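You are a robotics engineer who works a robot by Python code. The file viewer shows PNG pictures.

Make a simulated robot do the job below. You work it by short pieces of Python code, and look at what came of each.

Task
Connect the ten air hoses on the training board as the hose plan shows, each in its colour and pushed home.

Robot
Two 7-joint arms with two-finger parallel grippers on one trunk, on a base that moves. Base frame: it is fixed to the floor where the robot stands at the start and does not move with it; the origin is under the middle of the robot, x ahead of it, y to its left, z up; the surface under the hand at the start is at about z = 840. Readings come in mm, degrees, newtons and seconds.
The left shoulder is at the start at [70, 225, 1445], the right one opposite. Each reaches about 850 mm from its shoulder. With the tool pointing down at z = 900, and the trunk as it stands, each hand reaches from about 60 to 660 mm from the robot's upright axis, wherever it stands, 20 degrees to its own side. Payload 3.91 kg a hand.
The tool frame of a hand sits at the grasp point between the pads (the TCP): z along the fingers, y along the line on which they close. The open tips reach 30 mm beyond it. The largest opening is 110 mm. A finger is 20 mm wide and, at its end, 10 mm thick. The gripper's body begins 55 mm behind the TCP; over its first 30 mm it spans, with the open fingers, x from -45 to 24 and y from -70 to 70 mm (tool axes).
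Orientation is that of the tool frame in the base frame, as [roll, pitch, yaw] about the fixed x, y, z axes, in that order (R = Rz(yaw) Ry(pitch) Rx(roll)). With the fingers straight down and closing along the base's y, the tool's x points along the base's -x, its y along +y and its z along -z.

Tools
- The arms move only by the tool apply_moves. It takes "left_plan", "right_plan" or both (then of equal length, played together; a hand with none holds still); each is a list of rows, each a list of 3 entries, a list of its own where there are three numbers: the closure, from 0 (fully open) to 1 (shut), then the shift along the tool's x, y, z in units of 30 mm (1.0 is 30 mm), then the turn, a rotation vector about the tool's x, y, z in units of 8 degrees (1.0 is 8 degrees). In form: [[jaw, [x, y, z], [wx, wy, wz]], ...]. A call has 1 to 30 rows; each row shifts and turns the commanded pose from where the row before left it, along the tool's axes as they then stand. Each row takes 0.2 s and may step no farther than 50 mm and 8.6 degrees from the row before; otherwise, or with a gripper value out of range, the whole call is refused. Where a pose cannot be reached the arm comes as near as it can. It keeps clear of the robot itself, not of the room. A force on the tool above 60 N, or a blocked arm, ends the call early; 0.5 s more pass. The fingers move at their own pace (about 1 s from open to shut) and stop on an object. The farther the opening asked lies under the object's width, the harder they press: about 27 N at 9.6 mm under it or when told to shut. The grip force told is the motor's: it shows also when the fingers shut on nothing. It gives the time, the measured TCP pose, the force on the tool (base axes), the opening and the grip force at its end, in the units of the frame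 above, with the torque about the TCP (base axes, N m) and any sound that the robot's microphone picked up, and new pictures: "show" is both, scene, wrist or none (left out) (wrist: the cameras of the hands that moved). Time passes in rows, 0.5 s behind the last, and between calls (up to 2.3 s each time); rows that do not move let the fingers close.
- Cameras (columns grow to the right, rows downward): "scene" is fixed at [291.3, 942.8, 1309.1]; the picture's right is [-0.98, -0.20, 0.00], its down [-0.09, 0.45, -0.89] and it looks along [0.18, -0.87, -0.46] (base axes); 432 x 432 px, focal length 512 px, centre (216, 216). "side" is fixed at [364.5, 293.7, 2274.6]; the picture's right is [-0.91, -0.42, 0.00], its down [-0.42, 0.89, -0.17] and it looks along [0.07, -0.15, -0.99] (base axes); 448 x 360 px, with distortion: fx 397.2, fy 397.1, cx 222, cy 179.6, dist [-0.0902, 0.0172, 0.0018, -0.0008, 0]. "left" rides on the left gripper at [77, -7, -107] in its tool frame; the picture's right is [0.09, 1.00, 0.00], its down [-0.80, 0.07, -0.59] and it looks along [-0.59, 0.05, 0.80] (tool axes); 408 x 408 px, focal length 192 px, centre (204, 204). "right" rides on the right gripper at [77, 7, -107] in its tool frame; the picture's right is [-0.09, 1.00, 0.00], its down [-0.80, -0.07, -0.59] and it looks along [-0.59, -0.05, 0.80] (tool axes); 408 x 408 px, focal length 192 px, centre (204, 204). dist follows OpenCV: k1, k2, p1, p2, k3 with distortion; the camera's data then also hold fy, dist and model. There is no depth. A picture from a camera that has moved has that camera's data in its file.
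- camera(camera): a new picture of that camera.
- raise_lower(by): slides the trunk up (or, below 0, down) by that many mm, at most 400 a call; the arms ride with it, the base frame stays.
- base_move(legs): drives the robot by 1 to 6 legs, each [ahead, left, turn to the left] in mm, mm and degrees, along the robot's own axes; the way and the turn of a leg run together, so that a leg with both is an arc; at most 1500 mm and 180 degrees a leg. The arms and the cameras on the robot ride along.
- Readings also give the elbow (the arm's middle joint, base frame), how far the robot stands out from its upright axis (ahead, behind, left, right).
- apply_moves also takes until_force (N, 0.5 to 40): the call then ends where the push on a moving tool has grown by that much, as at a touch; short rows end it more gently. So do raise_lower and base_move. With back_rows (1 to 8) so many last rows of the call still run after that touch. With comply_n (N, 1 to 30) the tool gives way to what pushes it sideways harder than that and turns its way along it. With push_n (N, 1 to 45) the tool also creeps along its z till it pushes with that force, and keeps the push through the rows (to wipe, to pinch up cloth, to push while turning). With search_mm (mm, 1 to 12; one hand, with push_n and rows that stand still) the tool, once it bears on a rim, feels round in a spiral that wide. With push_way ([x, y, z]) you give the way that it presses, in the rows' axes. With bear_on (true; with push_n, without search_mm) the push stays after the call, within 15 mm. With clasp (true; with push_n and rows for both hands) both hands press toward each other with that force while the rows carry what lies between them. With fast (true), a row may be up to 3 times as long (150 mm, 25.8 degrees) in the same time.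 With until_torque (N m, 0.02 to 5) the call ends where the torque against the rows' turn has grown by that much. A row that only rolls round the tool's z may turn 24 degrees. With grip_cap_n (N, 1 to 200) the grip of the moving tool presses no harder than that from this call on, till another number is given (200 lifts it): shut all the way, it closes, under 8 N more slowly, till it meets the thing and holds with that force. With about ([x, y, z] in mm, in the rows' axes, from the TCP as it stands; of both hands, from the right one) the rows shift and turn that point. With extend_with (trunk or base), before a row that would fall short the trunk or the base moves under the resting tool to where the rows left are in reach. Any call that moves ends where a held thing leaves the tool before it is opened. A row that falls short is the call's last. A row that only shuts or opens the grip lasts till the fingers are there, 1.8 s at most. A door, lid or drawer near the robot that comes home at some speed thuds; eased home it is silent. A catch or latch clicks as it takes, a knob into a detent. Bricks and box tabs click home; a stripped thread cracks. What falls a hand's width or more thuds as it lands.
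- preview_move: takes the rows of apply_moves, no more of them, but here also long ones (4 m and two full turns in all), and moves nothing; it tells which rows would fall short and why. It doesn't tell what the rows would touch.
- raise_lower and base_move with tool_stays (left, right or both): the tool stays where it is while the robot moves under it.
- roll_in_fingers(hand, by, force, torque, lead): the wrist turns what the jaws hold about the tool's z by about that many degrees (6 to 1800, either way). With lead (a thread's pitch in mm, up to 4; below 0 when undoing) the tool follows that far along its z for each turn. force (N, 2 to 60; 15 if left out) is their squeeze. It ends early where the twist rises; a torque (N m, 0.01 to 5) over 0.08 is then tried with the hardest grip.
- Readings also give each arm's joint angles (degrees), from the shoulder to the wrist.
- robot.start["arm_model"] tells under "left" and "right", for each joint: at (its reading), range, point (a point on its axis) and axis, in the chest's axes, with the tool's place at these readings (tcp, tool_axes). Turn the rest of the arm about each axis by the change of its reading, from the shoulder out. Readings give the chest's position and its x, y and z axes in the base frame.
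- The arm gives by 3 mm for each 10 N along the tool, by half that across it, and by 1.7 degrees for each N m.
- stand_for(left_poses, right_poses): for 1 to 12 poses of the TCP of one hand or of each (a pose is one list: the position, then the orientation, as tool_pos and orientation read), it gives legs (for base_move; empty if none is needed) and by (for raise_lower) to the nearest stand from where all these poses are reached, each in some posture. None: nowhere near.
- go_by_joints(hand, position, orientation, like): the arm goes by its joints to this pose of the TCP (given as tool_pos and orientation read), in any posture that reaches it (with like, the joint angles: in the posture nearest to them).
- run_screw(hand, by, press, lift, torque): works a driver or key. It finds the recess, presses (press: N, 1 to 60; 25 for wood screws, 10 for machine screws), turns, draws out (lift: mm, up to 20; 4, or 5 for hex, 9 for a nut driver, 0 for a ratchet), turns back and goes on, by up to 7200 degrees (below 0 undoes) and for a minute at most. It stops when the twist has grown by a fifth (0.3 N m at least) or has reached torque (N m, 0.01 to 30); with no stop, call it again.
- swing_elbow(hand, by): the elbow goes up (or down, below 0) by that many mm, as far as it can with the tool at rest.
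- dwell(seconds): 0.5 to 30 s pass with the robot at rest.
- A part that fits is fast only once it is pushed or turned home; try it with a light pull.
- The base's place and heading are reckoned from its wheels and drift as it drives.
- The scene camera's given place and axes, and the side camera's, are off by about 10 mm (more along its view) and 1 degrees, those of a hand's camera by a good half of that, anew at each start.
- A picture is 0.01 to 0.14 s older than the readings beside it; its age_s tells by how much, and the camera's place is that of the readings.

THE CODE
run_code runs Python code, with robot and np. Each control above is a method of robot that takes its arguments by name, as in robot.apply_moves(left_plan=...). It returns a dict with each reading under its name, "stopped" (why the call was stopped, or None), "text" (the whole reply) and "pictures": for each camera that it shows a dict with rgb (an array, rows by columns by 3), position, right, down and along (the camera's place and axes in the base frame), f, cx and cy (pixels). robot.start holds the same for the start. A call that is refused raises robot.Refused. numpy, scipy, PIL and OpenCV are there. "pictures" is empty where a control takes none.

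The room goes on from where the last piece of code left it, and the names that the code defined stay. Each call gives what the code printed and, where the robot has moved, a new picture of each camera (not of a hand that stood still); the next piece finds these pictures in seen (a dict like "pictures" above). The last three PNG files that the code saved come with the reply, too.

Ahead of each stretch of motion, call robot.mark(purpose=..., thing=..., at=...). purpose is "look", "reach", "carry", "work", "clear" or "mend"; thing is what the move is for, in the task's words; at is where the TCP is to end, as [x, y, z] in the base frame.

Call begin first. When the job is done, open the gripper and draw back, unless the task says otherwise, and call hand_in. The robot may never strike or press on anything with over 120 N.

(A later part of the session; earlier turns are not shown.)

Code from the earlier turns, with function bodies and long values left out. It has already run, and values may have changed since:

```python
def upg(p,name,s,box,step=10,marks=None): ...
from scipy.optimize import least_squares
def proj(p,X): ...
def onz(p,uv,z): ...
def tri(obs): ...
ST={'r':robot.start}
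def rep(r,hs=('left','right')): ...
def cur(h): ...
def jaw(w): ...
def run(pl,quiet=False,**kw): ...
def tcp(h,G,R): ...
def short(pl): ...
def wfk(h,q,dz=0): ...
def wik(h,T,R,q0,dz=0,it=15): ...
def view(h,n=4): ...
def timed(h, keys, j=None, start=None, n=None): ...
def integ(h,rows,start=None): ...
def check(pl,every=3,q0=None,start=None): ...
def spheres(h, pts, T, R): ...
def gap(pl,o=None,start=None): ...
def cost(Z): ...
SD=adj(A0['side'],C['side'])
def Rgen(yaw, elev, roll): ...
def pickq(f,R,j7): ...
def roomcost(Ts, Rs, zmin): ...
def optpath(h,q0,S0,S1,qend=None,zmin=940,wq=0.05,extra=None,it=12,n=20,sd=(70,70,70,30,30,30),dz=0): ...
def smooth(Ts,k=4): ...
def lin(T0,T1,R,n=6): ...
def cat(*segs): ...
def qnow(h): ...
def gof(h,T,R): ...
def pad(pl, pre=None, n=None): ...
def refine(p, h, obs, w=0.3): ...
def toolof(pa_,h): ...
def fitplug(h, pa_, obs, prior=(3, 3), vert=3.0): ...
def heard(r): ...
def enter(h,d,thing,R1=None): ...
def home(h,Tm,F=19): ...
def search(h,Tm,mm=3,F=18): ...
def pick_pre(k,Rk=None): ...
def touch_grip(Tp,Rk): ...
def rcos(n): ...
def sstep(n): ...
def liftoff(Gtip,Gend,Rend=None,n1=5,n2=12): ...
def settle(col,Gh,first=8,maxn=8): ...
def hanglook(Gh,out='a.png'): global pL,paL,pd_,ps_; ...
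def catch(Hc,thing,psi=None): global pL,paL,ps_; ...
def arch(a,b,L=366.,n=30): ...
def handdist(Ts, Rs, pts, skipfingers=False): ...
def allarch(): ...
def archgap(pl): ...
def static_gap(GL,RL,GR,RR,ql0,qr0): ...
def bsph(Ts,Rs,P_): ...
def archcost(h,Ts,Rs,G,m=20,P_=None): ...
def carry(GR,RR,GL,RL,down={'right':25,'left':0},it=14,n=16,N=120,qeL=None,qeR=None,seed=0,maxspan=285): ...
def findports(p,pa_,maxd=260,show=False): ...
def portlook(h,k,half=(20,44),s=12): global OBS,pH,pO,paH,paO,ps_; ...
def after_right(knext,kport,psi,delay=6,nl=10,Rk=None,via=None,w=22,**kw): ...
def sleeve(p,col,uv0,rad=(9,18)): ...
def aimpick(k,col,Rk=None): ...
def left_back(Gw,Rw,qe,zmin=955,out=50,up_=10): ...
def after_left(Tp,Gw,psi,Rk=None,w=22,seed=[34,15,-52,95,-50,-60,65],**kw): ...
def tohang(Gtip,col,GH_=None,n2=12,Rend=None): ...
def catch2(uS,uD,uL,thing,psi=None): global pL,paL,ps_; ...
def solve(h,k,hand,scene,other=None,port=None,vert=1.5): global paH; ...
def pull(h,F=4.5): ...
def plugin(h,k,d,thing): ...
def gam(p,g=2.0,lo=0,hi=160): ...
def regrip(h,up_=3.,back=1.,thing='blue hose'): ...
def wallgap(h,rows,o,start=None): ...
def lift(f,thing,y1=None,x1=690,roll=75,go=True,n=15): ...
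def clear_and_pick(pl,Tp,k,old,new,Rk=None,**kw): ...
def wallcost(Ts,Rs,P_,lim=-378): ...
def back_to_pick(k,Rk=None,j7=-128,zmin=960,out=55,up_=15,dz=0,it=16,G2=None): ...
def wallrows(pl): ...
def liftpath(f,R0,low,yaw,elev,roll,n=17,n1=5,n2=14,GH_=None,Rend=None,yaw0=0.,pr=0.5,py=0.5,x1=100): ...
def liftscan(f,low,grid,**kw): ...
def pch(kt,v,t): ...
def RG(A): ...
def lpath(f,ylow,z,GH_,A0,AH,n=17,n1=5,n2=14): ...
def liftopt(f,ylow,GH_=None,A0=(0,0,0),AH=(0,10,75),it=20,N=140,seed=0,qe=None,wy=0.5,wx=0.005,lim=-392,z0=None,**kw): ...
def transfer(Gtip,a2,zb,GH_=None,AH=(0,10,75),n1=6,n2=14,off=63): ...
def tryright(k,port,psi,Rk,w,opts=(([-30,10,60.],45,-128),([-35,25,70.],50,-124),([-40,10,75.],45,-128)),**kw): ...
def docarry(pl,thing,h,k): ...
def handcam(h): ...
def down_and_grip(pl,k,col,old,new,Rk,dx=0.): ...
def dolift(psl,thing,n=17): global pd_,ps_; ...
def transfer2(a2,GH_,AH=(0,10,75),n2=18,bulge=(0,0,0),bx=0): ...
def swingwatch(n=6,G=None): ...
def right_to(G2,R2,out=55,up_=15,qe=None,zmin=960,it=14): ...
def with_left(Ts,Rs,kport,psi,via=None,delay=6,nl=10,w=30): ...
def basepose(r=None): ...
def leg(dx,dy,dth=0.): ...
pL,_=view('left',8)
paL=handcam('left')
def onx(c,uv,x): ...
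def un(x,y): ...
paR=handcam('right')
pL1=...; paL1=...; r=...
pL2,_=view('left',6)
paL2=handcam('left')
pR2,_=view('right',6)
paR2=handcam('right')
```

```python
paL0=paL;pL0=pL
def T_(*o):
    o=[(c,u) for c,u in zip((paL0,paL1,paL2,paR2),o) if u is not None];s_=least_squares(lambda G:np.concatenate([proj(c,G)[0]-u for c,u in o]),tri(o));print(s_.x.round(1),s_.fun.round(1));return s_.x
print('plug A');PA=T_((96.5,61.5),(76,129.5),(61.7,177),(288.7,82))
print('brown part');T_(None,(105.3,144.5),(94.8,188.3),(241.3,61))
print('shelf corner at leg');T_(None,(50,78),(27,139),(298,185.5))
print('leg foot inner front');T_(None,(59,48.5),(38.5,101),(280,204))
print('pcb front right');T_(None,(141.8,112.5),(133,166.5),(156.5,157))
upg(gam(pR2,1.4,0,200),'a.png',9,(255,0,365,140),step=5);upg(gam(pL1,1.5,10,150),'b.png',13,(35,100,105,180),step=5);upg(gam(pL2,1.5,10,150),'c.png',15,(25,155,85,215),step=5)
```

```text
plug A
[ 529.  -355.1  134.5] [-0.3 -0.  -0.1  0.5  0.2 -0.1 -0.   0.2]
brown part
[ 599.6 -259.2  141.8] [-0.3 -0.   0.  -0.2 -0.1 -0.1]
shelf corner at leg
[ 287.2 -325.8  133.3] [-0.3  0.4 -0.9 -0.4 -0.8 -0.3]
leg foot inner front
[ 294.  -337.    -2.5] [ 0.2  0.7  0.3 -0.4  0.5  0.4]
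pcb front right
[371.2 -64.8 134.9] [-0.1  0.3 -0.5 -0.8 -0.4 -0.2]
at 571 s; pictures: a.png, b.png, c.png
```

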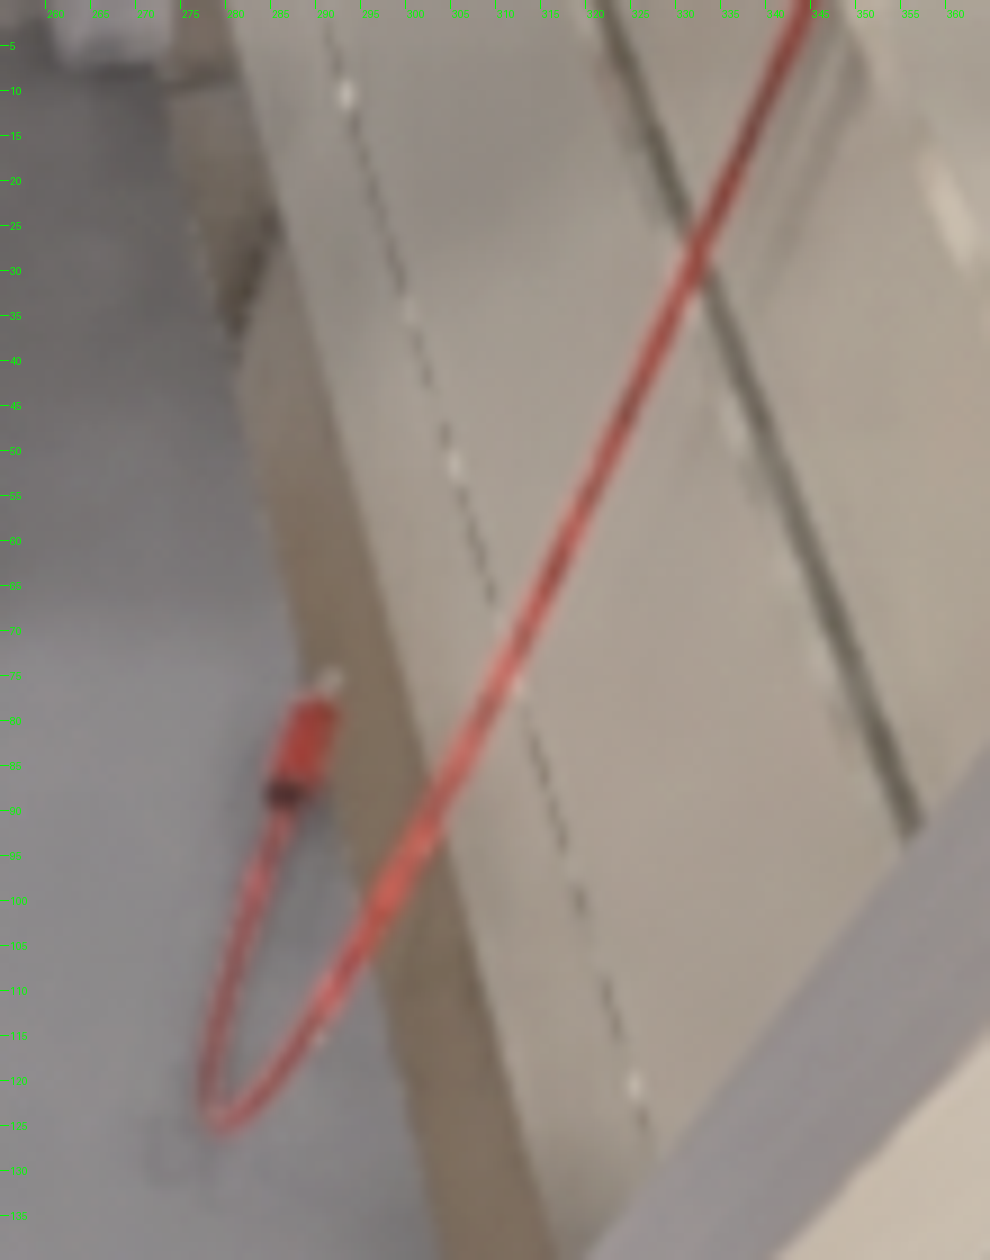

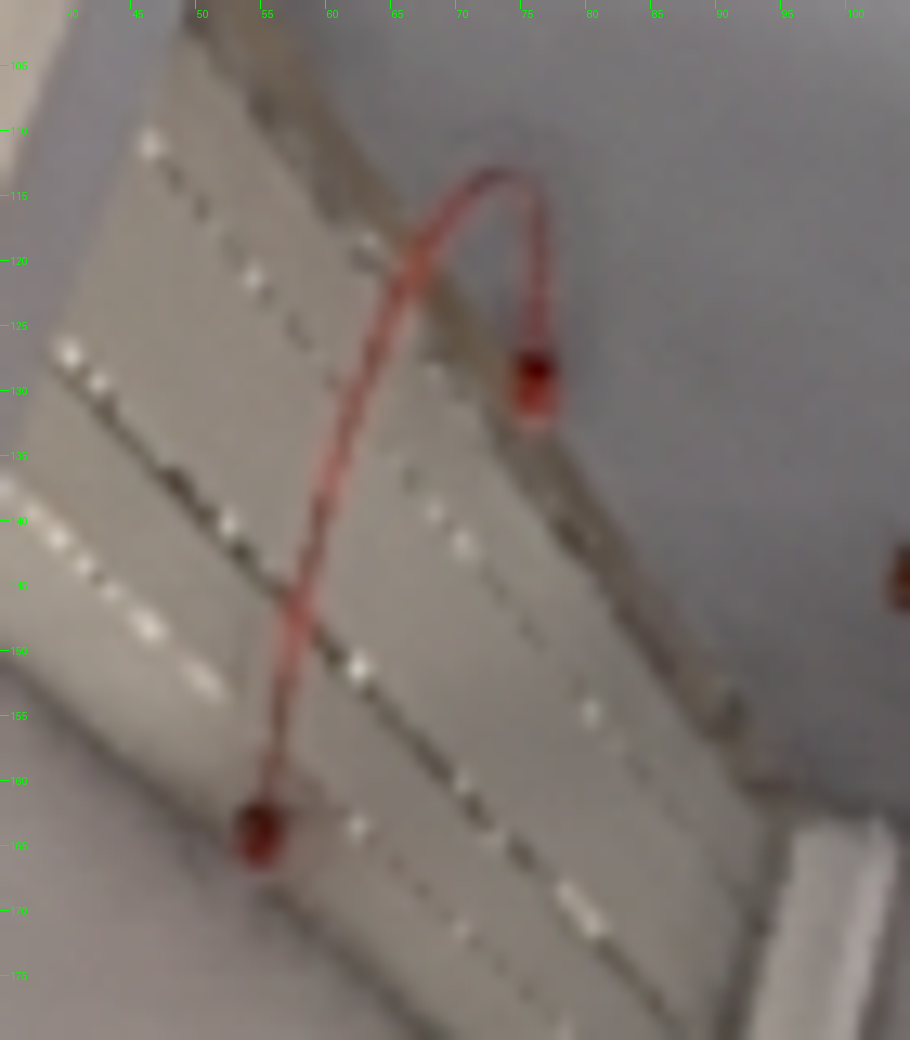

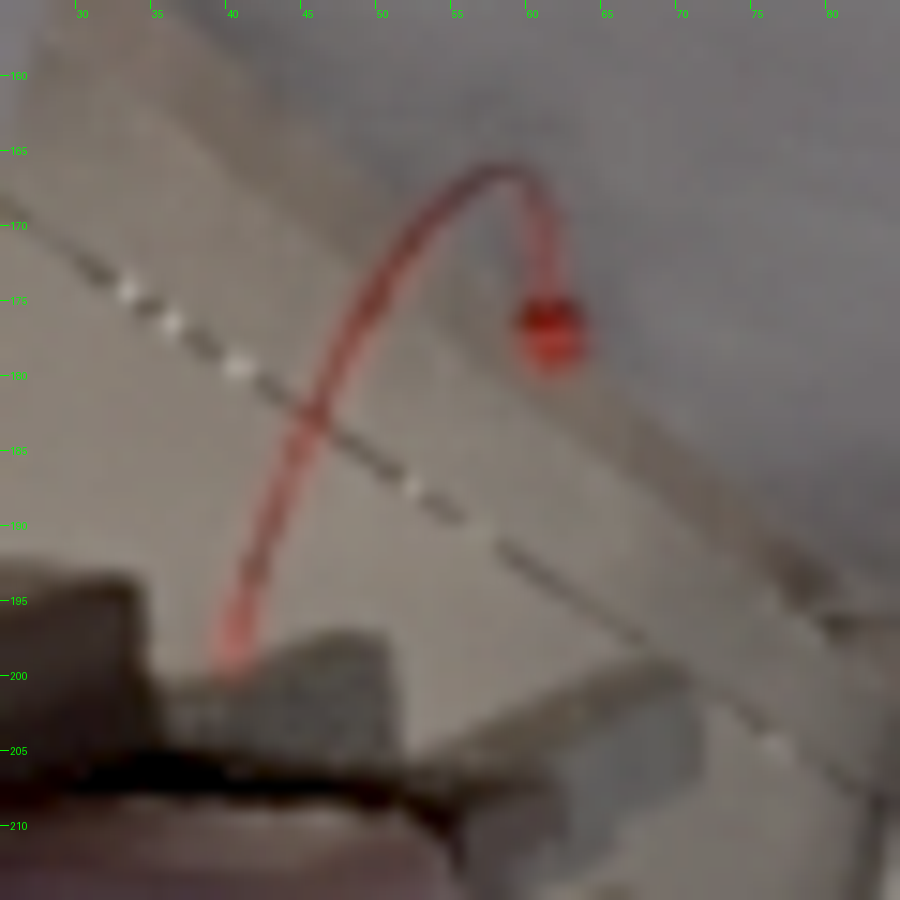

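```python
pts={0:[(97.7,53),(98.3,44),(97.3,39.5),(95.5,37.7),(92.5,42),(90,46.5),(88.3,51.5),(85.5,62),(83,71)],
1:[(76.5,124),(76.7,118),(75.8,114.5),(73.3,113.2),(70,116),(66.5,121),(63.3,128.5),(60,138.5),(57.8,148),(56.2,157)],
2:[(61.5,173),(61.2,169),(58.7,166.2),(55,168.6),(52,172),(49,176.5),(46,182.5),(43.3,189),(41,196)],
3:[(285.7,93),(283,101),(280,110),(278,120),(279.5,125.3),(284,121.5),(290,113),(297.5,100),(304,87.5),(312,72),(322,51),(332.5,28),(344,2)]}
cams=[paL0,paL1,paL2,paR2];NS=12
from scipy.interpolate import CubicSpline
def hcurve(z,n=204):
    s=np.linspace(0,1,n);k=np.linspace(0,1,NS);az=CubicSpline(k,z[3:3+NS])(s);el=CubicSpline(k,z[3+NS:])(s)
    t=np.c_[np.cos(az)*np.cos(el),np.sin(az)*np.cos(el),np.sin(el)];return z[:3]+np.vstack([[0,0,0],np.cumsum((t[1:]+t[:-1])/2,0)*406/(n-1)])
def c2(z,n=204):
    s=np.linspace(0,1,n);k=np.linspace(0,1,NS);t=CubicSpline(k,z[3:].reshape(NS,3))(s);t/=np.linalg.norm(t,axis=1)[:,None];return z[:3]+np.vstack([[0,0,0],np.cumsum((t[1:]+t[:-1])/2,0)*406/(n-1)])
def res_(z):
    P_=c2(z);o=[]
    for i,c in enumerate(cams):
        uv=proj(c,P_);a=uv[:-1];b=np.diff(uv,axis=0)
        for q in pts[i]:
            t=np.clip(((q-a)*b).sum(1)/((b*b).sum(1)+1e-9),0,1);o.append(np.linalg.norm(a+b*t[:,None]-q,axis=1).min())
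    for c,u in zip(cams,((96.5,61.5),(76,129.5),(61.7,177),(288.7,82))): o+=list(proj(c,P_[0])[0]-u)
    o+=list(proj(paL1,P_[-1])[0]-(55,164));o+=list(proj(paR2,P_[8])[0]-(286.5,88))
    t=z[3:].reshape(NS,3);return np.r_[o,(np.diff(t,2,axis=0)*1.0).ravel(),3*(np.linalg.norm(t,axis=1)-1)]
an=np.radians([0,0,5,40,90,125,140,148,150,150,150,150]);t0=np.c_[-np.cos(an),0.35*np.cos(an)-0.1*np.sin(an),np.sin(an)]
s_=least_squares(res_,np.r_[PA,t0.ravel()]);HP=c2(s_.x);print(np.abs(s_.fun[:53]).max().round(2),np.sqrt((s_.fun[:53]**2).mean()).round(2));print(HP[::10].round().tolist(),HP[-1].round())
print('shelf edge',[onz(paR2,u,131).round() for u in((274,10),(287,65),(298,110),(305,145))])
print('duct lines', [tri([(paL1,a),(paR2,b)]).round() for a,b in[((92,158),(283,35))]])
```

```text
0.72 0.28
[[530.0, -356.0, 134.0], [512.0, -348.0, 131.0], [494.0, -340.0, 129.0], [475.0, -332.0, 128.0], [457.0, -324.0, 128.0], [439.0, -317.0, 133.0], [421.0, -312.0, 141.0], [406.0, -307.0, 152.0], [394.0, -305.0, 168.0], [389.0, -307.0, 187.0], [392.0, -312.0, 206.0], [400.0, -319.0, 224.0], [411.0, -327.0, 238.0], [424.0, -335.0, 250.0], [439.0, -344.0, 260.0], [456.0, -353.0, 267.0], [472.0, -363.0, 273.0], [489.0, -372.0, 279.0], [506.0, -381.0, 284.0], [523.0, -391.0, 288.0], [540.0, -400.0, 293.0]] [ 545. -403.  294.]
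shelf edge [array([ 784., -366.,  131.]), array([ 585., -363.,  131.]), array([ 455., -361.,  131.]), array([ 370., -358.,  131.])]
duct lines [array([ 678., -353.,  156.])]
at 571 s; pictures: none, as the robot has not moved
```

```python
BOX={'leg':([285,-368,0],[328,-324,810]),'mid':([285,-365,478],[850,500,560]),'low':([285,-365,0],[850,500,137]),'pcb':([368,-68,130],[540,220,205]),'duct':([-2000,-500,0],[2000,-383,292]),'wall':([-2000,-600,0],[2000,-424,2500]),'top':([268,-357,808],[855,510,841])}
def boxd(P_,b): return np.linalg.norm(np.maximum(0,np.maximum(np.array(b[0])-P_,P_-np.array(b[1]))),axis=-1)
HB=np.array([[x,y,z] for x in(-45,-10,24) for y in(-70,-35,0,35,70) for z in(-55,-85,-110)]+[[x,y,z] for x in(-10,10) for y in(-27,27) for z in(-40,0,30)],float)
def roomgap(h,q,T,R,off=np.zeros(3)):
    s_=spheres(h,wfk(h,q)[2],T,R);k=list(range(12))+[15,16,17];Pp=np.vstack([s_[0][k],T+HB@R.T])+off;rr=np.r_[s_[1][k],np.zeros(len(HB))]
    return {n:int((boxd(Pp,b)-rr).min()) for n,b in BOX.items()}
Pt=HP[153];print(Pt,HP[163]-HP[143])
Rt_=Rgen(-45,13,0);Tg=Pt-Rt_@np.array([0,0,20.]);fw=np.array([.707,-.707,0]);Tpre=Tg-fw*130+[0,0,25];DX=np.array([200.,0,0])
pl=timed('right',[(9,Tpre-DX,Rt_,jaw(30))]);o=check(pl);print('gap',gap(pl,o),short(pl))
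q1=o['right'][-1][0];print(q1)
for x,p_ in list(zip(o['right'],integ('right',pl['right_plan'])))[::4]: print(roomgap('right',x[0],*p_))
for dx in(0,100,150,200): print(dx,roomgap('right',q1,Tpre-DX,Rt_,np.array([dx,0,0.])))
q2,e=wik('right',Tg-DX,Rt_,q1);print('grip',q2.round(),e,roomgap('right',q2,Tg-DX,Rt_,DX),wfk('right',q2)[2].round()+DX)
```

```text
[ 460.55 -356.04  269.31] [ 33.03 -18.46  12.88]
right end q [   2.   43.  -26.   82.   58.  -55. -137.] min margin [ 54.  66. 121.  47.  26.  60.  35.] err 0.0 elbow y min -294 z min 467 end elbow [-264. -252.  467.]
gap [165, 165, 164, 163, 156, 151, 149, 147, 145] (9, 'every row is in reach')
[   1.58   42.53  -25.83   82.17   58.47  -54.81 -136.63]
{'leg': 137, 'mid': 114, 'low': 185, 'pcb': 199, 'duct': 150, 'wall': 68, 'top': 338}
{'leg': 117, 'mid': 147, 'low': 175, 'pcb': 228, 'duct': 129, 'wall': 79, 'top': 372}
{'leg': 112, 'mid': 167, 'low': 171, 'pcb': 239, 'duct': 90, 'wall': 110, 'top': 397}
0 {'leg': 112, 'mid': 167, 'low': 171, 'pcb': 239, 'duct': 90, 'wall': 110, 'top': 397}
100 {'leg': 41, 'mid': 76, 'low': 144, 'pcb': 159, 'duct': 90, 'wall': 110, 'top': 368}
150 {'leg': 31, 'mid': 42, 'low': 143, 'pcb': 129, 'duct': 90, 'wall': 110, 'top': 363}
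200 {'leg': 44, 'mid': 33, 'low': 143, 'pcb': 113, 'duct': 90, 'wall': 110, 'top': 363}
grip [  18.   39.  -19.   50.   32.  -37. -123.] 4.25041601905811e-13 {'leg': 2, 'mid': 58, 'low': 118, 'pcb': 157, 'duct': 0, 'wall': 39, 'top': 354} [[-178.  -10.  694.]
 [-154.  -76.  694.]
 [-114. -122.  627.]
 [  -5. -216.  473.]
 [ 250. -200.  347.]
 [ 323. -218.  348.]
 [ 359. -254.  327.]]
at 571 s; pictures: scene, side
```

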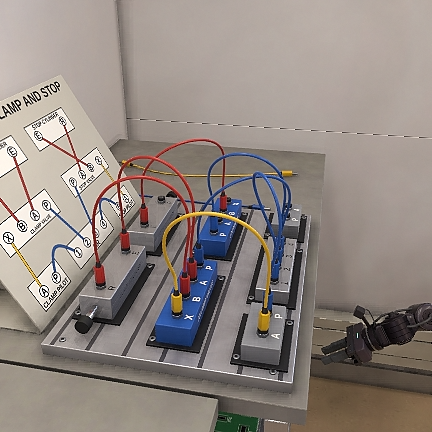

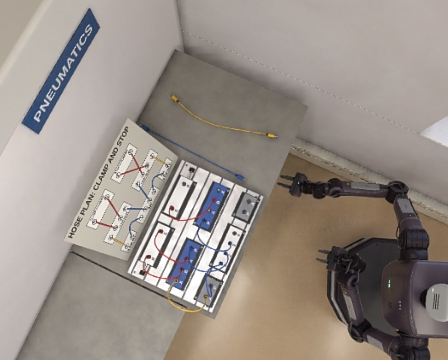

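```python
Rt_=Rgen(-50,10,0);fw=np.array([np.cos(np.radians(50)),-np.sin(np.radians(50)),0]);Tpre=np.array([375.,-235,312])
pl=timed('right',[(9,Tpre-DX,Rt_,jaw(26))]);o=check(pl);print('gap',min(gap(pl,o)),short(pl));q1=o['right'][-1][0]
for dx in(0,100,150,200): print(dx,roomgap('right',q1,Tpre-DX,Rt_,np.array([dx,0,0.])))
robot.mark(purpose='mend',thing='red hose',at=list(Tpre))
r=run(pl)
pR3,_=view('right',5);paR3=handcam('right');upg(gam(pR3,1.4,0,200),'b.png',3,(0,0,408,240))
print(roomgap('right',qnow('right'),*cur('right'),DX))
```

```text
right end q [  12.   44.  -36.   78.   59.  -66. -133.] min margin [ 55.  67. 111.  48.  25.  49.  39.] err 0.0 elbow y min -293 z min 479 end elbow [-226. -243.  479.]
gap 136 (9, 'every row is in reach')
0 {'leg': 107, 'mid': 136, 'low': 170, 'pcb': 215, 'duct': 107, 'wall': 118, 'top': 373}
100 {'leg': 48, 'mid': 45, 'low': 153, 'pcb': 140, 'duct': 107, 'wall': 118, 'top': 351}
150 {'leg': 47, 'mid': 19, 'low': 153, 'pcb': 118, 'duct': 107, 'wall': 118, 'top': 349}
200 {'leg': 66, 'mid': 19, 'low': 153, 'pcb': 113, 'duct': 107, 'wall': 118, 'top': 349}
t 573.8 stopped None chest [-491.9, 113.2, 692.2]
right pos=[175.0, -236.3, 313.7] orient=[-179.7, -65.1, -50.2] force=[-0.1, -0.3, 0.7] torque=[-0.01, 0.03, -0.03] width=25.6 force=0.1 joint =[12.6, 45.6, -36.5, 78.9, 58.7, -67.0, -132.0] elbow=[-220.8, -247.2, 480.8]
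  | right joints allow a turn about the tool's z of: [250.0, -200.0]
{'leg': 65, 'mid': 17, 'low': 154, 'pcb': 115, 'duct': 106, 'wall': 114, 'top': 347}
at 574 s; pictures: scene, right, side, b.png
```

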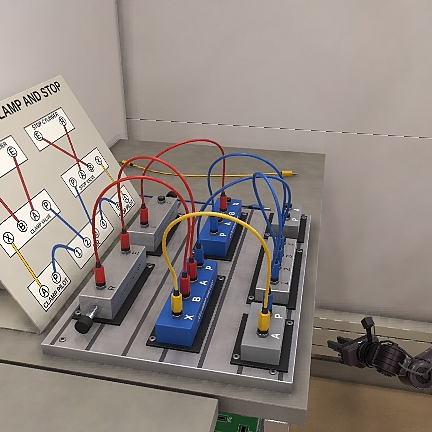

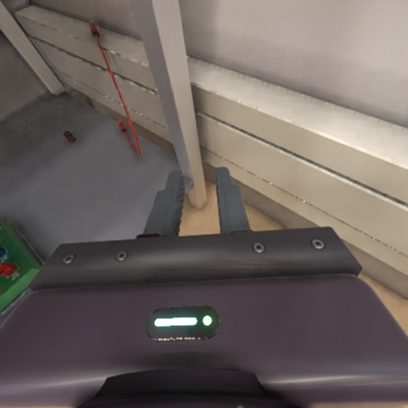

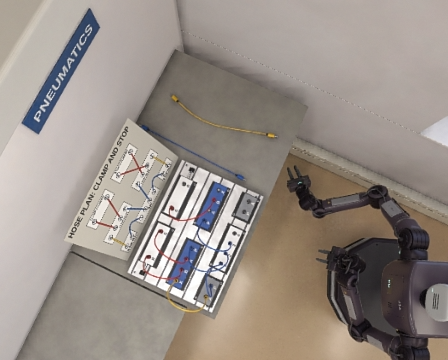

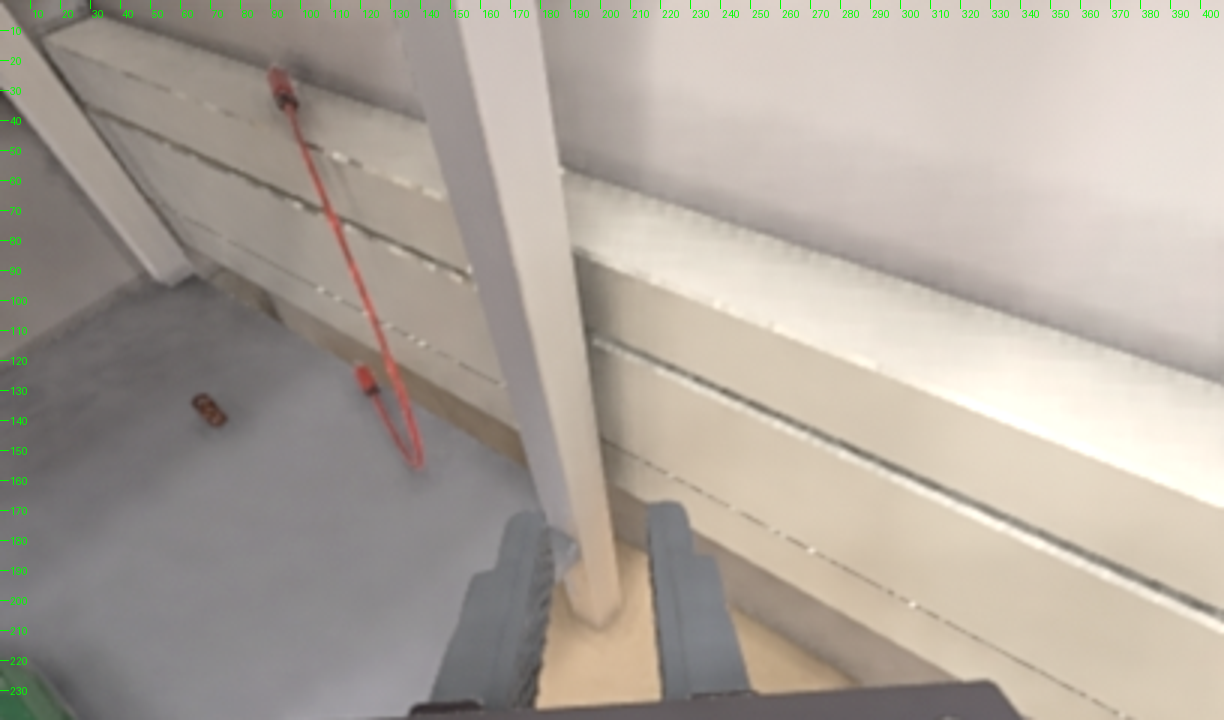

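```python
def xline(obs,g=(-390,290)):
    def f_(z):
        o=[]
        for c,u in obs:
            uv=proj(c,np.array([[300.,z[0],z[1]],[600.,z[0],z[1]]]));t=uv[1]-uv[0];t/=np.linalg.norm(t);d=np.array(u)-uv[0];o.append(t[0]*d[1]-t[1]*d[0])
        return o
    s_=least_squares(f_,g);return s_.x.round(1),np.round(s_.fun,1)
print('duct front edge',xline([(paR3,(112,52)),(paR3,(192,84)),(paR3,(400,169)),(paL1,(39.5,141.3)),(paL1,(62.5,163.5)),(paL1,(80.5,181)),(paR2,(360,23))]))
print('duct at wall',xline([(paR3,(130,37)),(paR3,(186,57)),(paR3,(400,126)),(paL1,(35,151)),(paL1,(55,168.5)),(paL1,(66,179))]))
print('mid shelf',[onx(paL1,u,287).round() for u in((100,191.3),(100,197),(30,186),(30,191))])
PB=tri([(paR3,(93.7,28.5)),(paL1,(55,164))]);print('B',PB,HP[-1],proj(paR3,HP[[0,90,153,195,203]]).round(1))
upg(gam(pR3,1.4,0,200),'a.png',10,(70,10,170,100),marks=proj(paR3,HP[::10]))
```

```text
duct front edge (array([-415.7,  253.3]), array([ 2.7,  1.6, -2.9,  0.5,  0.7,  0.9, -0.1]))
duct at wall (array([-499.2,  241.1]), array([ 1.5, -0.4, -0.6, -0.6, -0.1,  0.9]))
mid shelf [array([ 287., -113.,  483.]), array([ 287., -110.,  499.]), array([ 287., -278.,  486.]), array([ 287., -274.,  499.])]
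B [ 541.54 -402.06  296.61] [ 545.36 -402.94  293.81] [[121.  126.1]
 [137.3 146.3]
 [110.1  72.7]
 [ 95.8  37. ]
 [ 93.4  31. ]]
at 574 s; pictures: a.png
```

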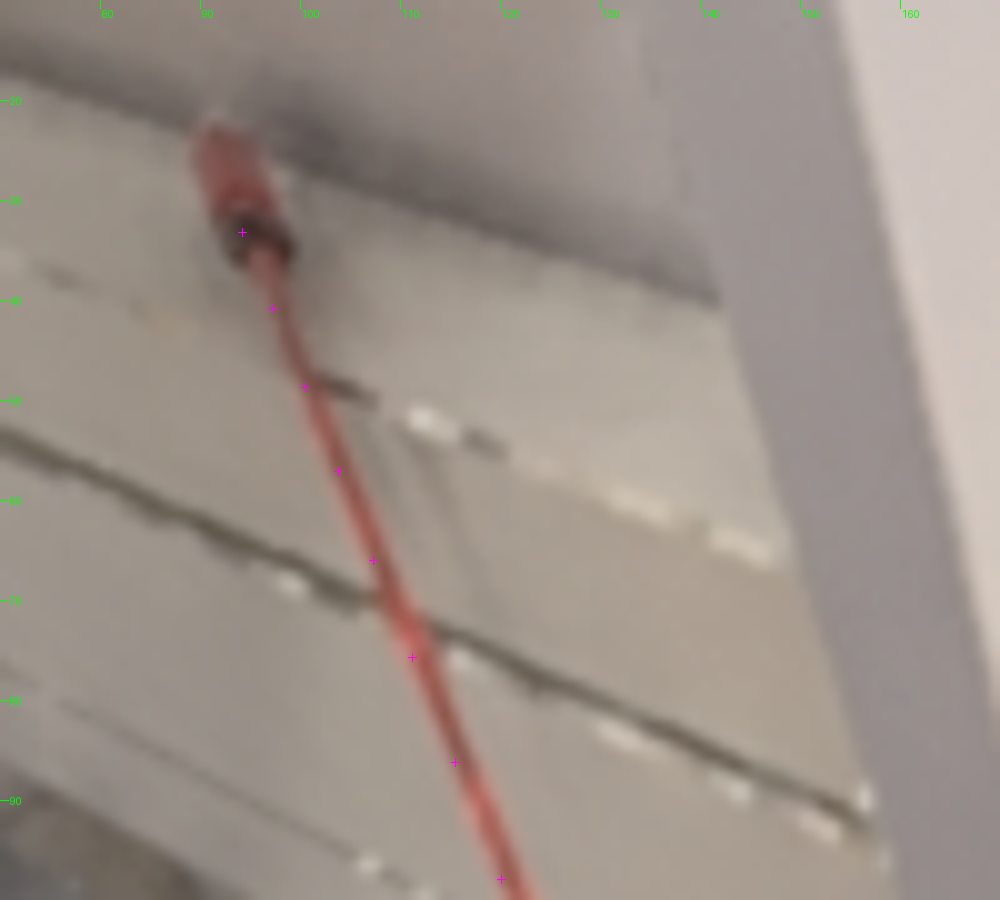

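```python
for z in(280,288): print(z,'front',[onz(paR3,u,z).round() for u in((112,52),(192,84),(400,169))],'wall',[onz(paR3,u,z).round() for u in((130,37),(186,57),(400,126))])
BOX['mid']=([285,-365,482],[850,500,560])
robot.mark(purpose='mend',thing='red hose',at=list(Tpre))
r=robot.base_move(legs=[leg(200,0)]);ST['r']=r;rep(r,['left','right']);print(basepose(),roomgap('right',qnow('right'),*cur('right')))
pR4,_=view('right',6);paR4=handcam('right');upg(gam(pR4,1.4,0,200),'a.png',5,(80,0,380,240),marks=proj(paR4,HP[::10]))
```

```text
280 front [array([ 487., -388.,  280.]), array([ 309., -385.,  280.]), array([  62., -379.,  280.])] wall [array([ 499., -440.,  280.]), array([ 362., -435.,  280.]), array([  75., -435.,  280.])]
288 front [array([ 468., -378.,  288.]), array([ 300., -375.,  288.]), array([  65., -369.,  288.])] wall [array([ 479., -427.,  288.]), array([ 350., -422.,  288.]), array([  78., -422.,  288.])]
t 575.6 stopped None chest [-297.1, 113.4, 692.7]
left pos=[93.7, 104.1, 396.0] orient=[179.4, 34.9, -175.0] force=[-0.5, 0.8, -0.2] torque=[-0.01, -0.01, 0.03] width=30.0 force=0.0 joint =[21.0, -5.2, -57.9, 106.2, -55.8, -101.6, 98.6] elbow=[-185.1, 345.6, 418.4]
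right pos=[371.0, -237.4, 312.4] orient=[-179.7, -65.1, -50.3] force=[0.6, -0.2, -1.0] torque=[0.0, -0.01, 0.03] width=25.6 force=0.1 joint =[12.5, 45.6, -36.6, 79.0, 58.8, -67.1, -132.0] elbow=[-28.6, -246.6, 481.7]
[-298.3  114.    19.6] {'leg': 62, 'mid': 23, 'low': 153, 'pcb': 114, 'duct': 105, 'wall': 113, 'top': 349}
at 576 s; pictures: scene, right, left, side, a.png
```

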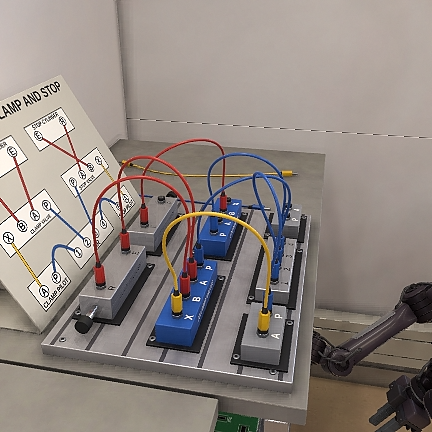

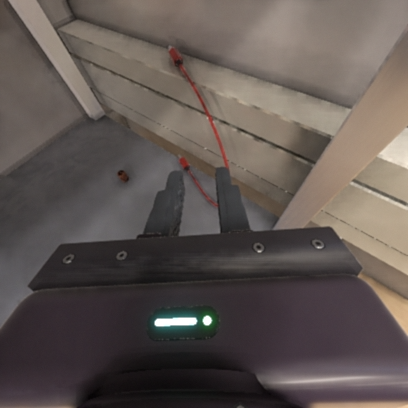

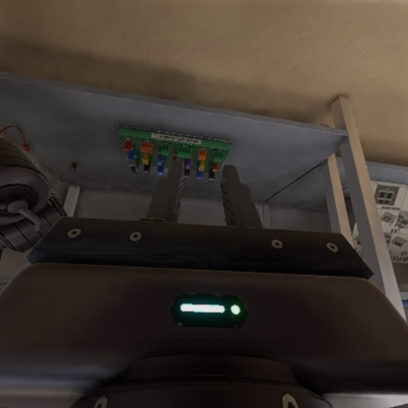

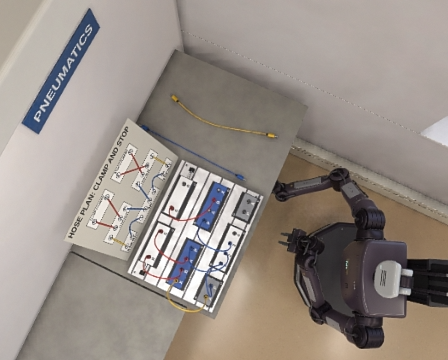

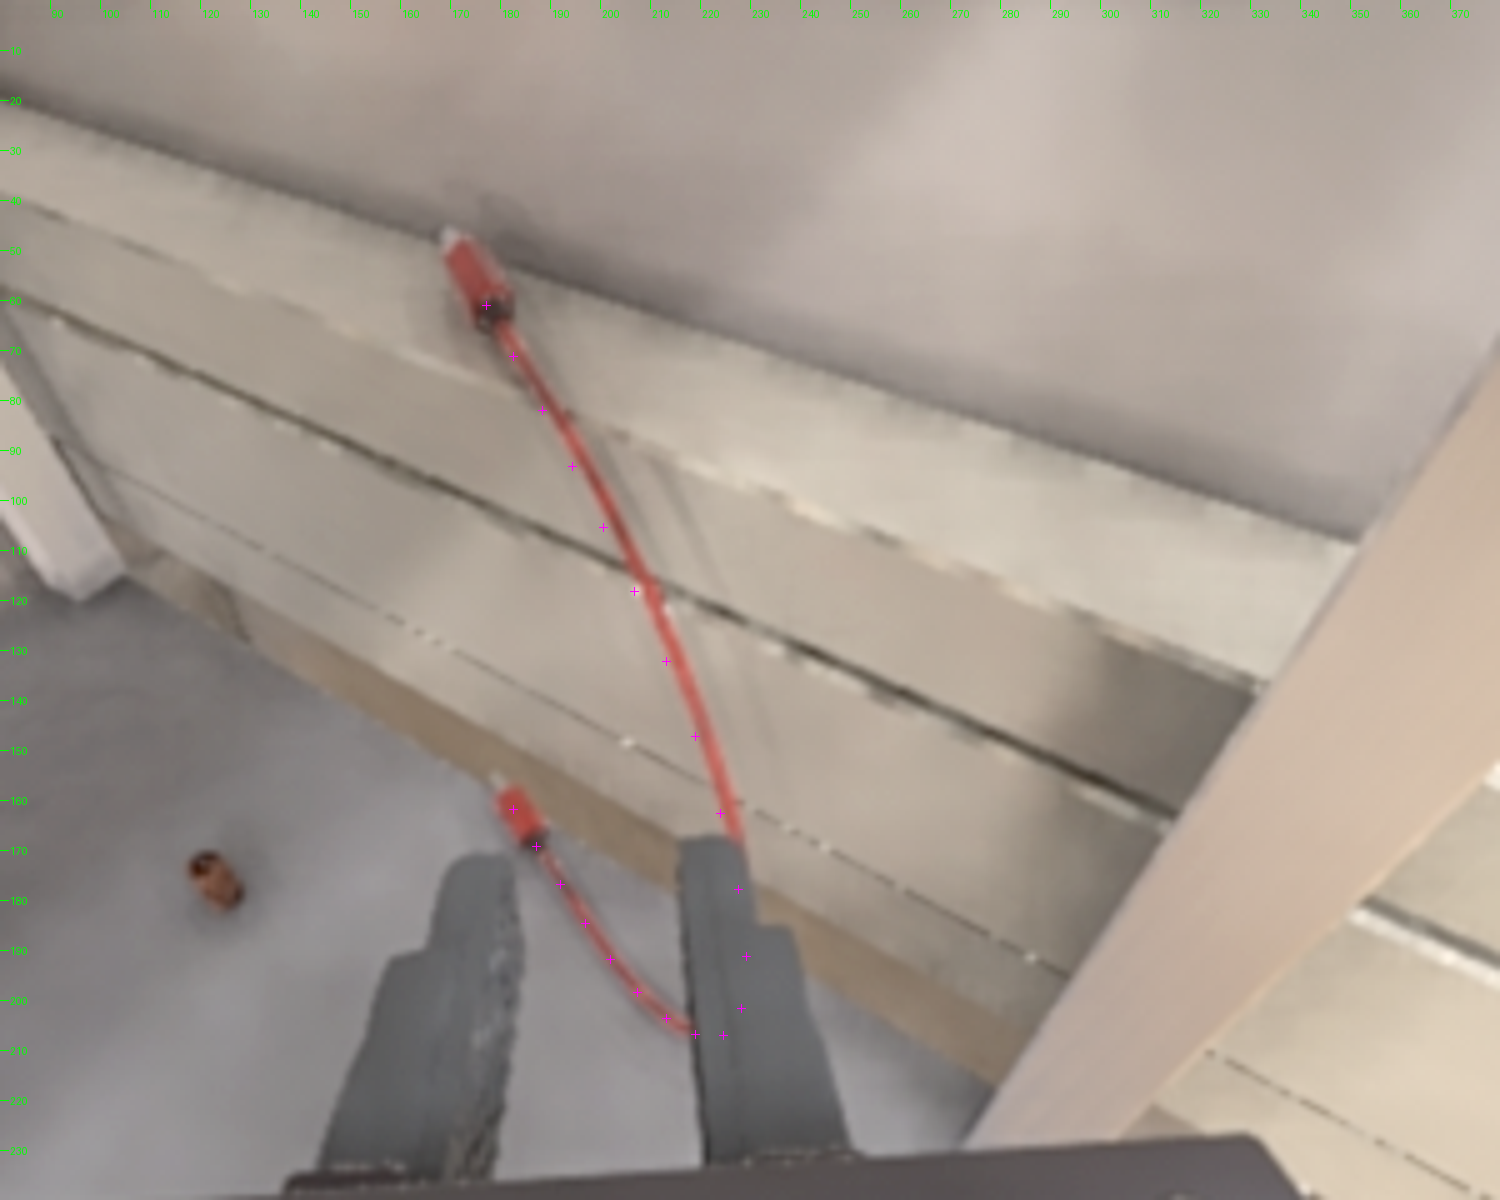

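```python
BOX['duct']=([-2000,-500,0],[2000,-376,288])
upg(gam(pR4,1.4,0,200),'a.png',20,(160,38,205,88),step=5)
for z in(292,295,298): print(z,[onz(paR4,u,z).round(1) for u in((169.7,47),(175,55.3),(179,63),(190,81))],'wall',[onz(paR4,u,z-7).round() for u in((130,36),(230,69),(350,109))],'edge',[onz(paR4,u,z-7).round() for u in((125,57),(215,94),(320,133))])
PB=tri([(paR4,(175,55.3)),(paL1,(55,164)),(paR3,(93.7,28.5))]);print(PB)
def gapsat(G,R,dx,dz,q0,w=22):
    T=tcp('right',G,R);off=np.array([dx,0,dz]);q,e=wik('right',T-off,R,q0);P_=wfk('right',q)[2]+off
    return q.round(),round(float(e),1),roomgap('right',q,T-off,R,off),P_[3:6].round().tolist()
for yaw,el in((-42,8),(-48,8),(-45,3)):
    for dx,dz in((40,0),(80,0),(80,-50),(120,-50)):
        print(yaw,el,dx,dz,gapsat(PB+[-6,3.5,0],Rgen(yaw,el,0),dx,dz,qnow('right')))
```

```text
292 [array([ 578. , -425.7,  292. ]), array([ 554.5, -411.4,  292. ]), array([ 535.7, -398.5,  292. ]), array([ 495.2, -373.2,  292. ])] wall [array([ 682., -434.,  285.]), array([ 474., -431.,  285.]), array([ 320., -428.,  285.])] edge [array([ 635., -382.,  285.]), array([ 459., -376.,  285.]), array([ 331., -378.,  285.])]
295 [array([ 572.4, -420.6,  295. ]), array([ 549.4, -406.6,  295. ]), array([ 531. , -394.1,  295. ]), array([ 491.4, -369.3,  295. ])] wall [array([ 674., -429.,  288.]), array([ 471., -426.,  288.]), array([ 320., -423.,  288.])] edge [array([ 628., -378.,  288.]), array([ 456., -373.,  288.]), array([ 331., -374.,  288.])]
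298 [array([ 566.8, -415.6,  298. ]), array([ 544.3, -401.8,  298. ]), array([ 526.3, -389.6,  298. ]), array([ 487.6, -365.4,  298. ])] wall [array([ 667., -424.,  291.]), array([ 468., -421.,  291.]), array([ 320., -418.,  291.])] edge [array([ 622., -374.,  291.]), array([ 453., -369.,  291.]), array([ 331., -370.,  291.])]
[ 548.83 -406.19  294.25]
-42 8 40 0 (array([  28.,   43.,  -14.,   41.,   14.,  -33., -123.]), 0.0, {'leg': 16, 'mid': 6, 'low': 154, 'pcb': 223, 'duct': 2, 'wall': 0, 'top': 298}, [[64.0, -222.0, 504.0], [330.0, -258.0, 407.0], [402.0, -276.0, 399.0]])
-42 8 80 0 (array([  14.,   46.,   -8.,   57.,   15.,  -39., -121.]), 0.0, {'leg': 9, 'mid': 11, 'low': 154, 'pcb': 223, 'duct': 2, 'wall': 0, 'top': 295}, [[57.0, -253.0, 491.0], [328.0, -264.0, 404.0], [402.0, -276.0, 399.0]])
-42 8 80 -50 (array([  10.,   48.,   -1.,   66.,   12.,  -45., -124.]), 0.0, {'leg': 5, 'mid': 20, 'low': 154, 'pcb': 223, 'duct': 2, 'wall': 0, 'top': 325}, [[46.0, -266.0, 446.0], [328.0, -269.0, 397.0], [402.0, -276.0, 399.0]])
-42 8 120 -50 (array([  -3.,   49.,    6.,   77.,   13.,  -48., -122.]), 0.0, {'leg': 0, 'mid': 20, 'low': 154, 'pcb': 223, 'duct': 2, 'wall': 0, 'top': 303}, [[46.0, -285.0, 444.0], [328.0, -273.0, 396.0], [402.0, -276.0, 399.0]])
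-48 8 40 0 (array([  34.,   40.,  -19.,   35.,   19.,  -37., -123.]), 0.0, {'leg': 36, 'mid': 6, 'low': 154, 'pcb': 214, 'duct': 2, 'wall': 0, 'top': 286}, [[81.0, -204.0, 509.0], [345.0, -239.0, 405.0], [416.0, -262.0, 399.0]])
-48 8 80 0 (array([  18.,   44.,  -12.,   53.,   21.,  -43., -122.]), 0.0, {'leg': 29, 'mid': 14, 'low': 154, 'pcb': 215, 'duct': 2, 'wall': 0, 'top': 288}, [[72.0, -239.0, 490.0], [343.0, -246.0, 400.0], [416.0, -262.0, 399.0]])
-48 8 80 -50 (array([  15.,   46.,   -6.,   62.,   19.,  -50., -125.]), 0.0, {'leg': 22, 'mid': 20, 'low': 154, 'pcb': 212, 'duct': 2, 'wall': 0, 'top': 321}, [[62.0, -254.0, 446.0], [343.0, -250.0, 392.0], [416.0, -262.0, 399.0]])
-48 8 120 -50 (array([   2.,   48.,    1.,   74.,   20.,  -53., -124.]), 0.0, {'leg': 15, 'mid': 20, 'low': 154, 'pcb': 213, 'duct': 2, 'wall': 0, 'top': 300}, [[62.0, -276.0, 442.0], [342.0, -255.0, 390.0], [416.0, -262.0, 399.0]])
-45 3 40 0 (array([  32.,   41.,  -11.,   38.,   11.,  -38., -126.]), 0.0, {'leg': 18, 'mid': -8, 'low': 154, 'pcb': 229, 'duct': 2, 'wall': 0, 'top': 289}, [[75.0, -214.0, 509.0], [344.0, -257.0, 424.0], [416.0, -276.0, 415.0]])
-45 3 80 0 (array([  16.,   44.,   -4.,   56.,   12.,  -44., -124.]), 0.0, {'leg': 12, 'mid': -1, 'low': 154, 'pcb': 229, 'duct': 2, 'wall': 0, 'top': 292}, [[66.0, -243.0, 489.0], [342.0, -263.0, 419.0], [416.0, -276.0, 415.0]])
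-45 3 80 -50 (array([  14.,   45.,    2.,   64.,   10.,  -50., -127.]), 0.0, {'leg': 8, 'mid': 11, 'low': 154, 'pcb': 229, 'duct': 2, 'wall': 0, 'top': 323}, [[58.0, -253.0, 442.0], [342.0, -267.0, 411.0], [416.0, -276.0, 415.0]])
-45 3 120 -50 (array([   2.,   45.,   10.,   75.,   10.,  -53., -126.]), 0.0, {'leg': 3, 'mid': 11, 'low': 154, 'pcb': 229, 'duct': 2, 'wall': 0, 'top': 303}, [[57.0, -270.0, 433.0], [342.0, -270.0, 409.0], [416.0, -276.0, 415.0]])
at 576 s; pictures: a.png
```

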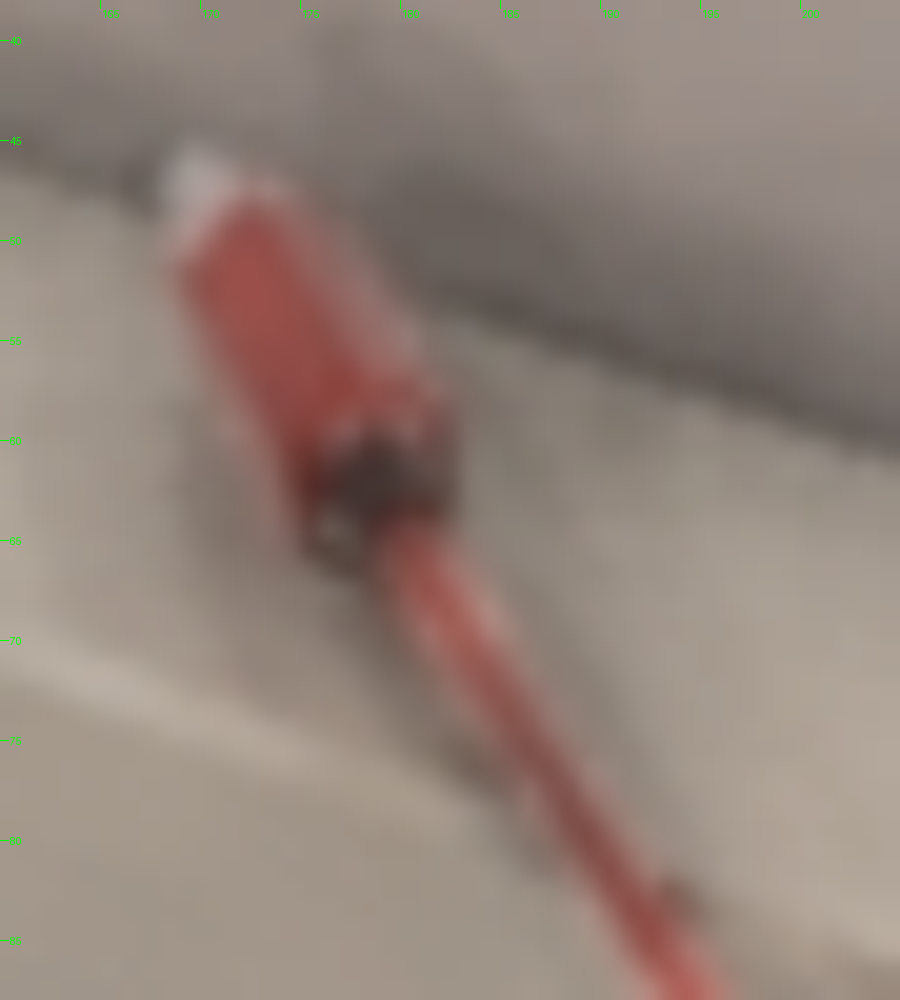

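```python
g=[roomgap('right',qnow('right'),*cur('right'),np.array([dx,0,0.])) for dx in(40,80)];print(g)
if min(min(a.values()) for a in g)>12:
    robot.mark(purpose='mend',thing='red hose',at=list(cur('right')[0]+[80,0,0]))
    r=robot.base_move(legs=[leg(80,0)]);ST['r']=r;rep(r,['right']);print(basepose())
    pR5,_=view('right',6);paR5=handcam('right');uv=proj(paR5,PB)[0];print(uv)
    upg(gam(pR5,1.4,0,200),'a.png',16,(int(uv[0])-25,int(uv[1])-18,int(uv[0])+35,int(uv[1])+45),step=5,marks=[uv])
    upg(gam(pR3,1.4,0,200),'b.png',20,(82,15,112,55),step=5)
```

```text
[{'leg': 72, 'mid': 23, 'low': 153, 'pcb': 114, 'duct': 99, 'wall': 113, 'top': 331}, {'leg': 84, 'mid': 23, 'low': 153, 'pcb': 114, 'duct': 99, 'wall': 113, 'top': 297}]
t 577.0 stopped None chest [-217.5, 113.7, 692.6]
right pos=[447.9, -239.1, 311.4] orient=[-179.9, -65.1, -50.5] force=[0.0, 0.3, 0.2] torque=[-0.02, 0.01, -0.05] width=25.6 force=0.1 joint =[12.5, 45.6, -36.6, 79.0, 58.8, -67.1, -132.0] elbow=[49.3, -248.8, 485.1]
[-218.   113.5   19.7]
[218.69  70.87]
at 577 s; pictures: scene, right, left, side, a.png, b.png
```

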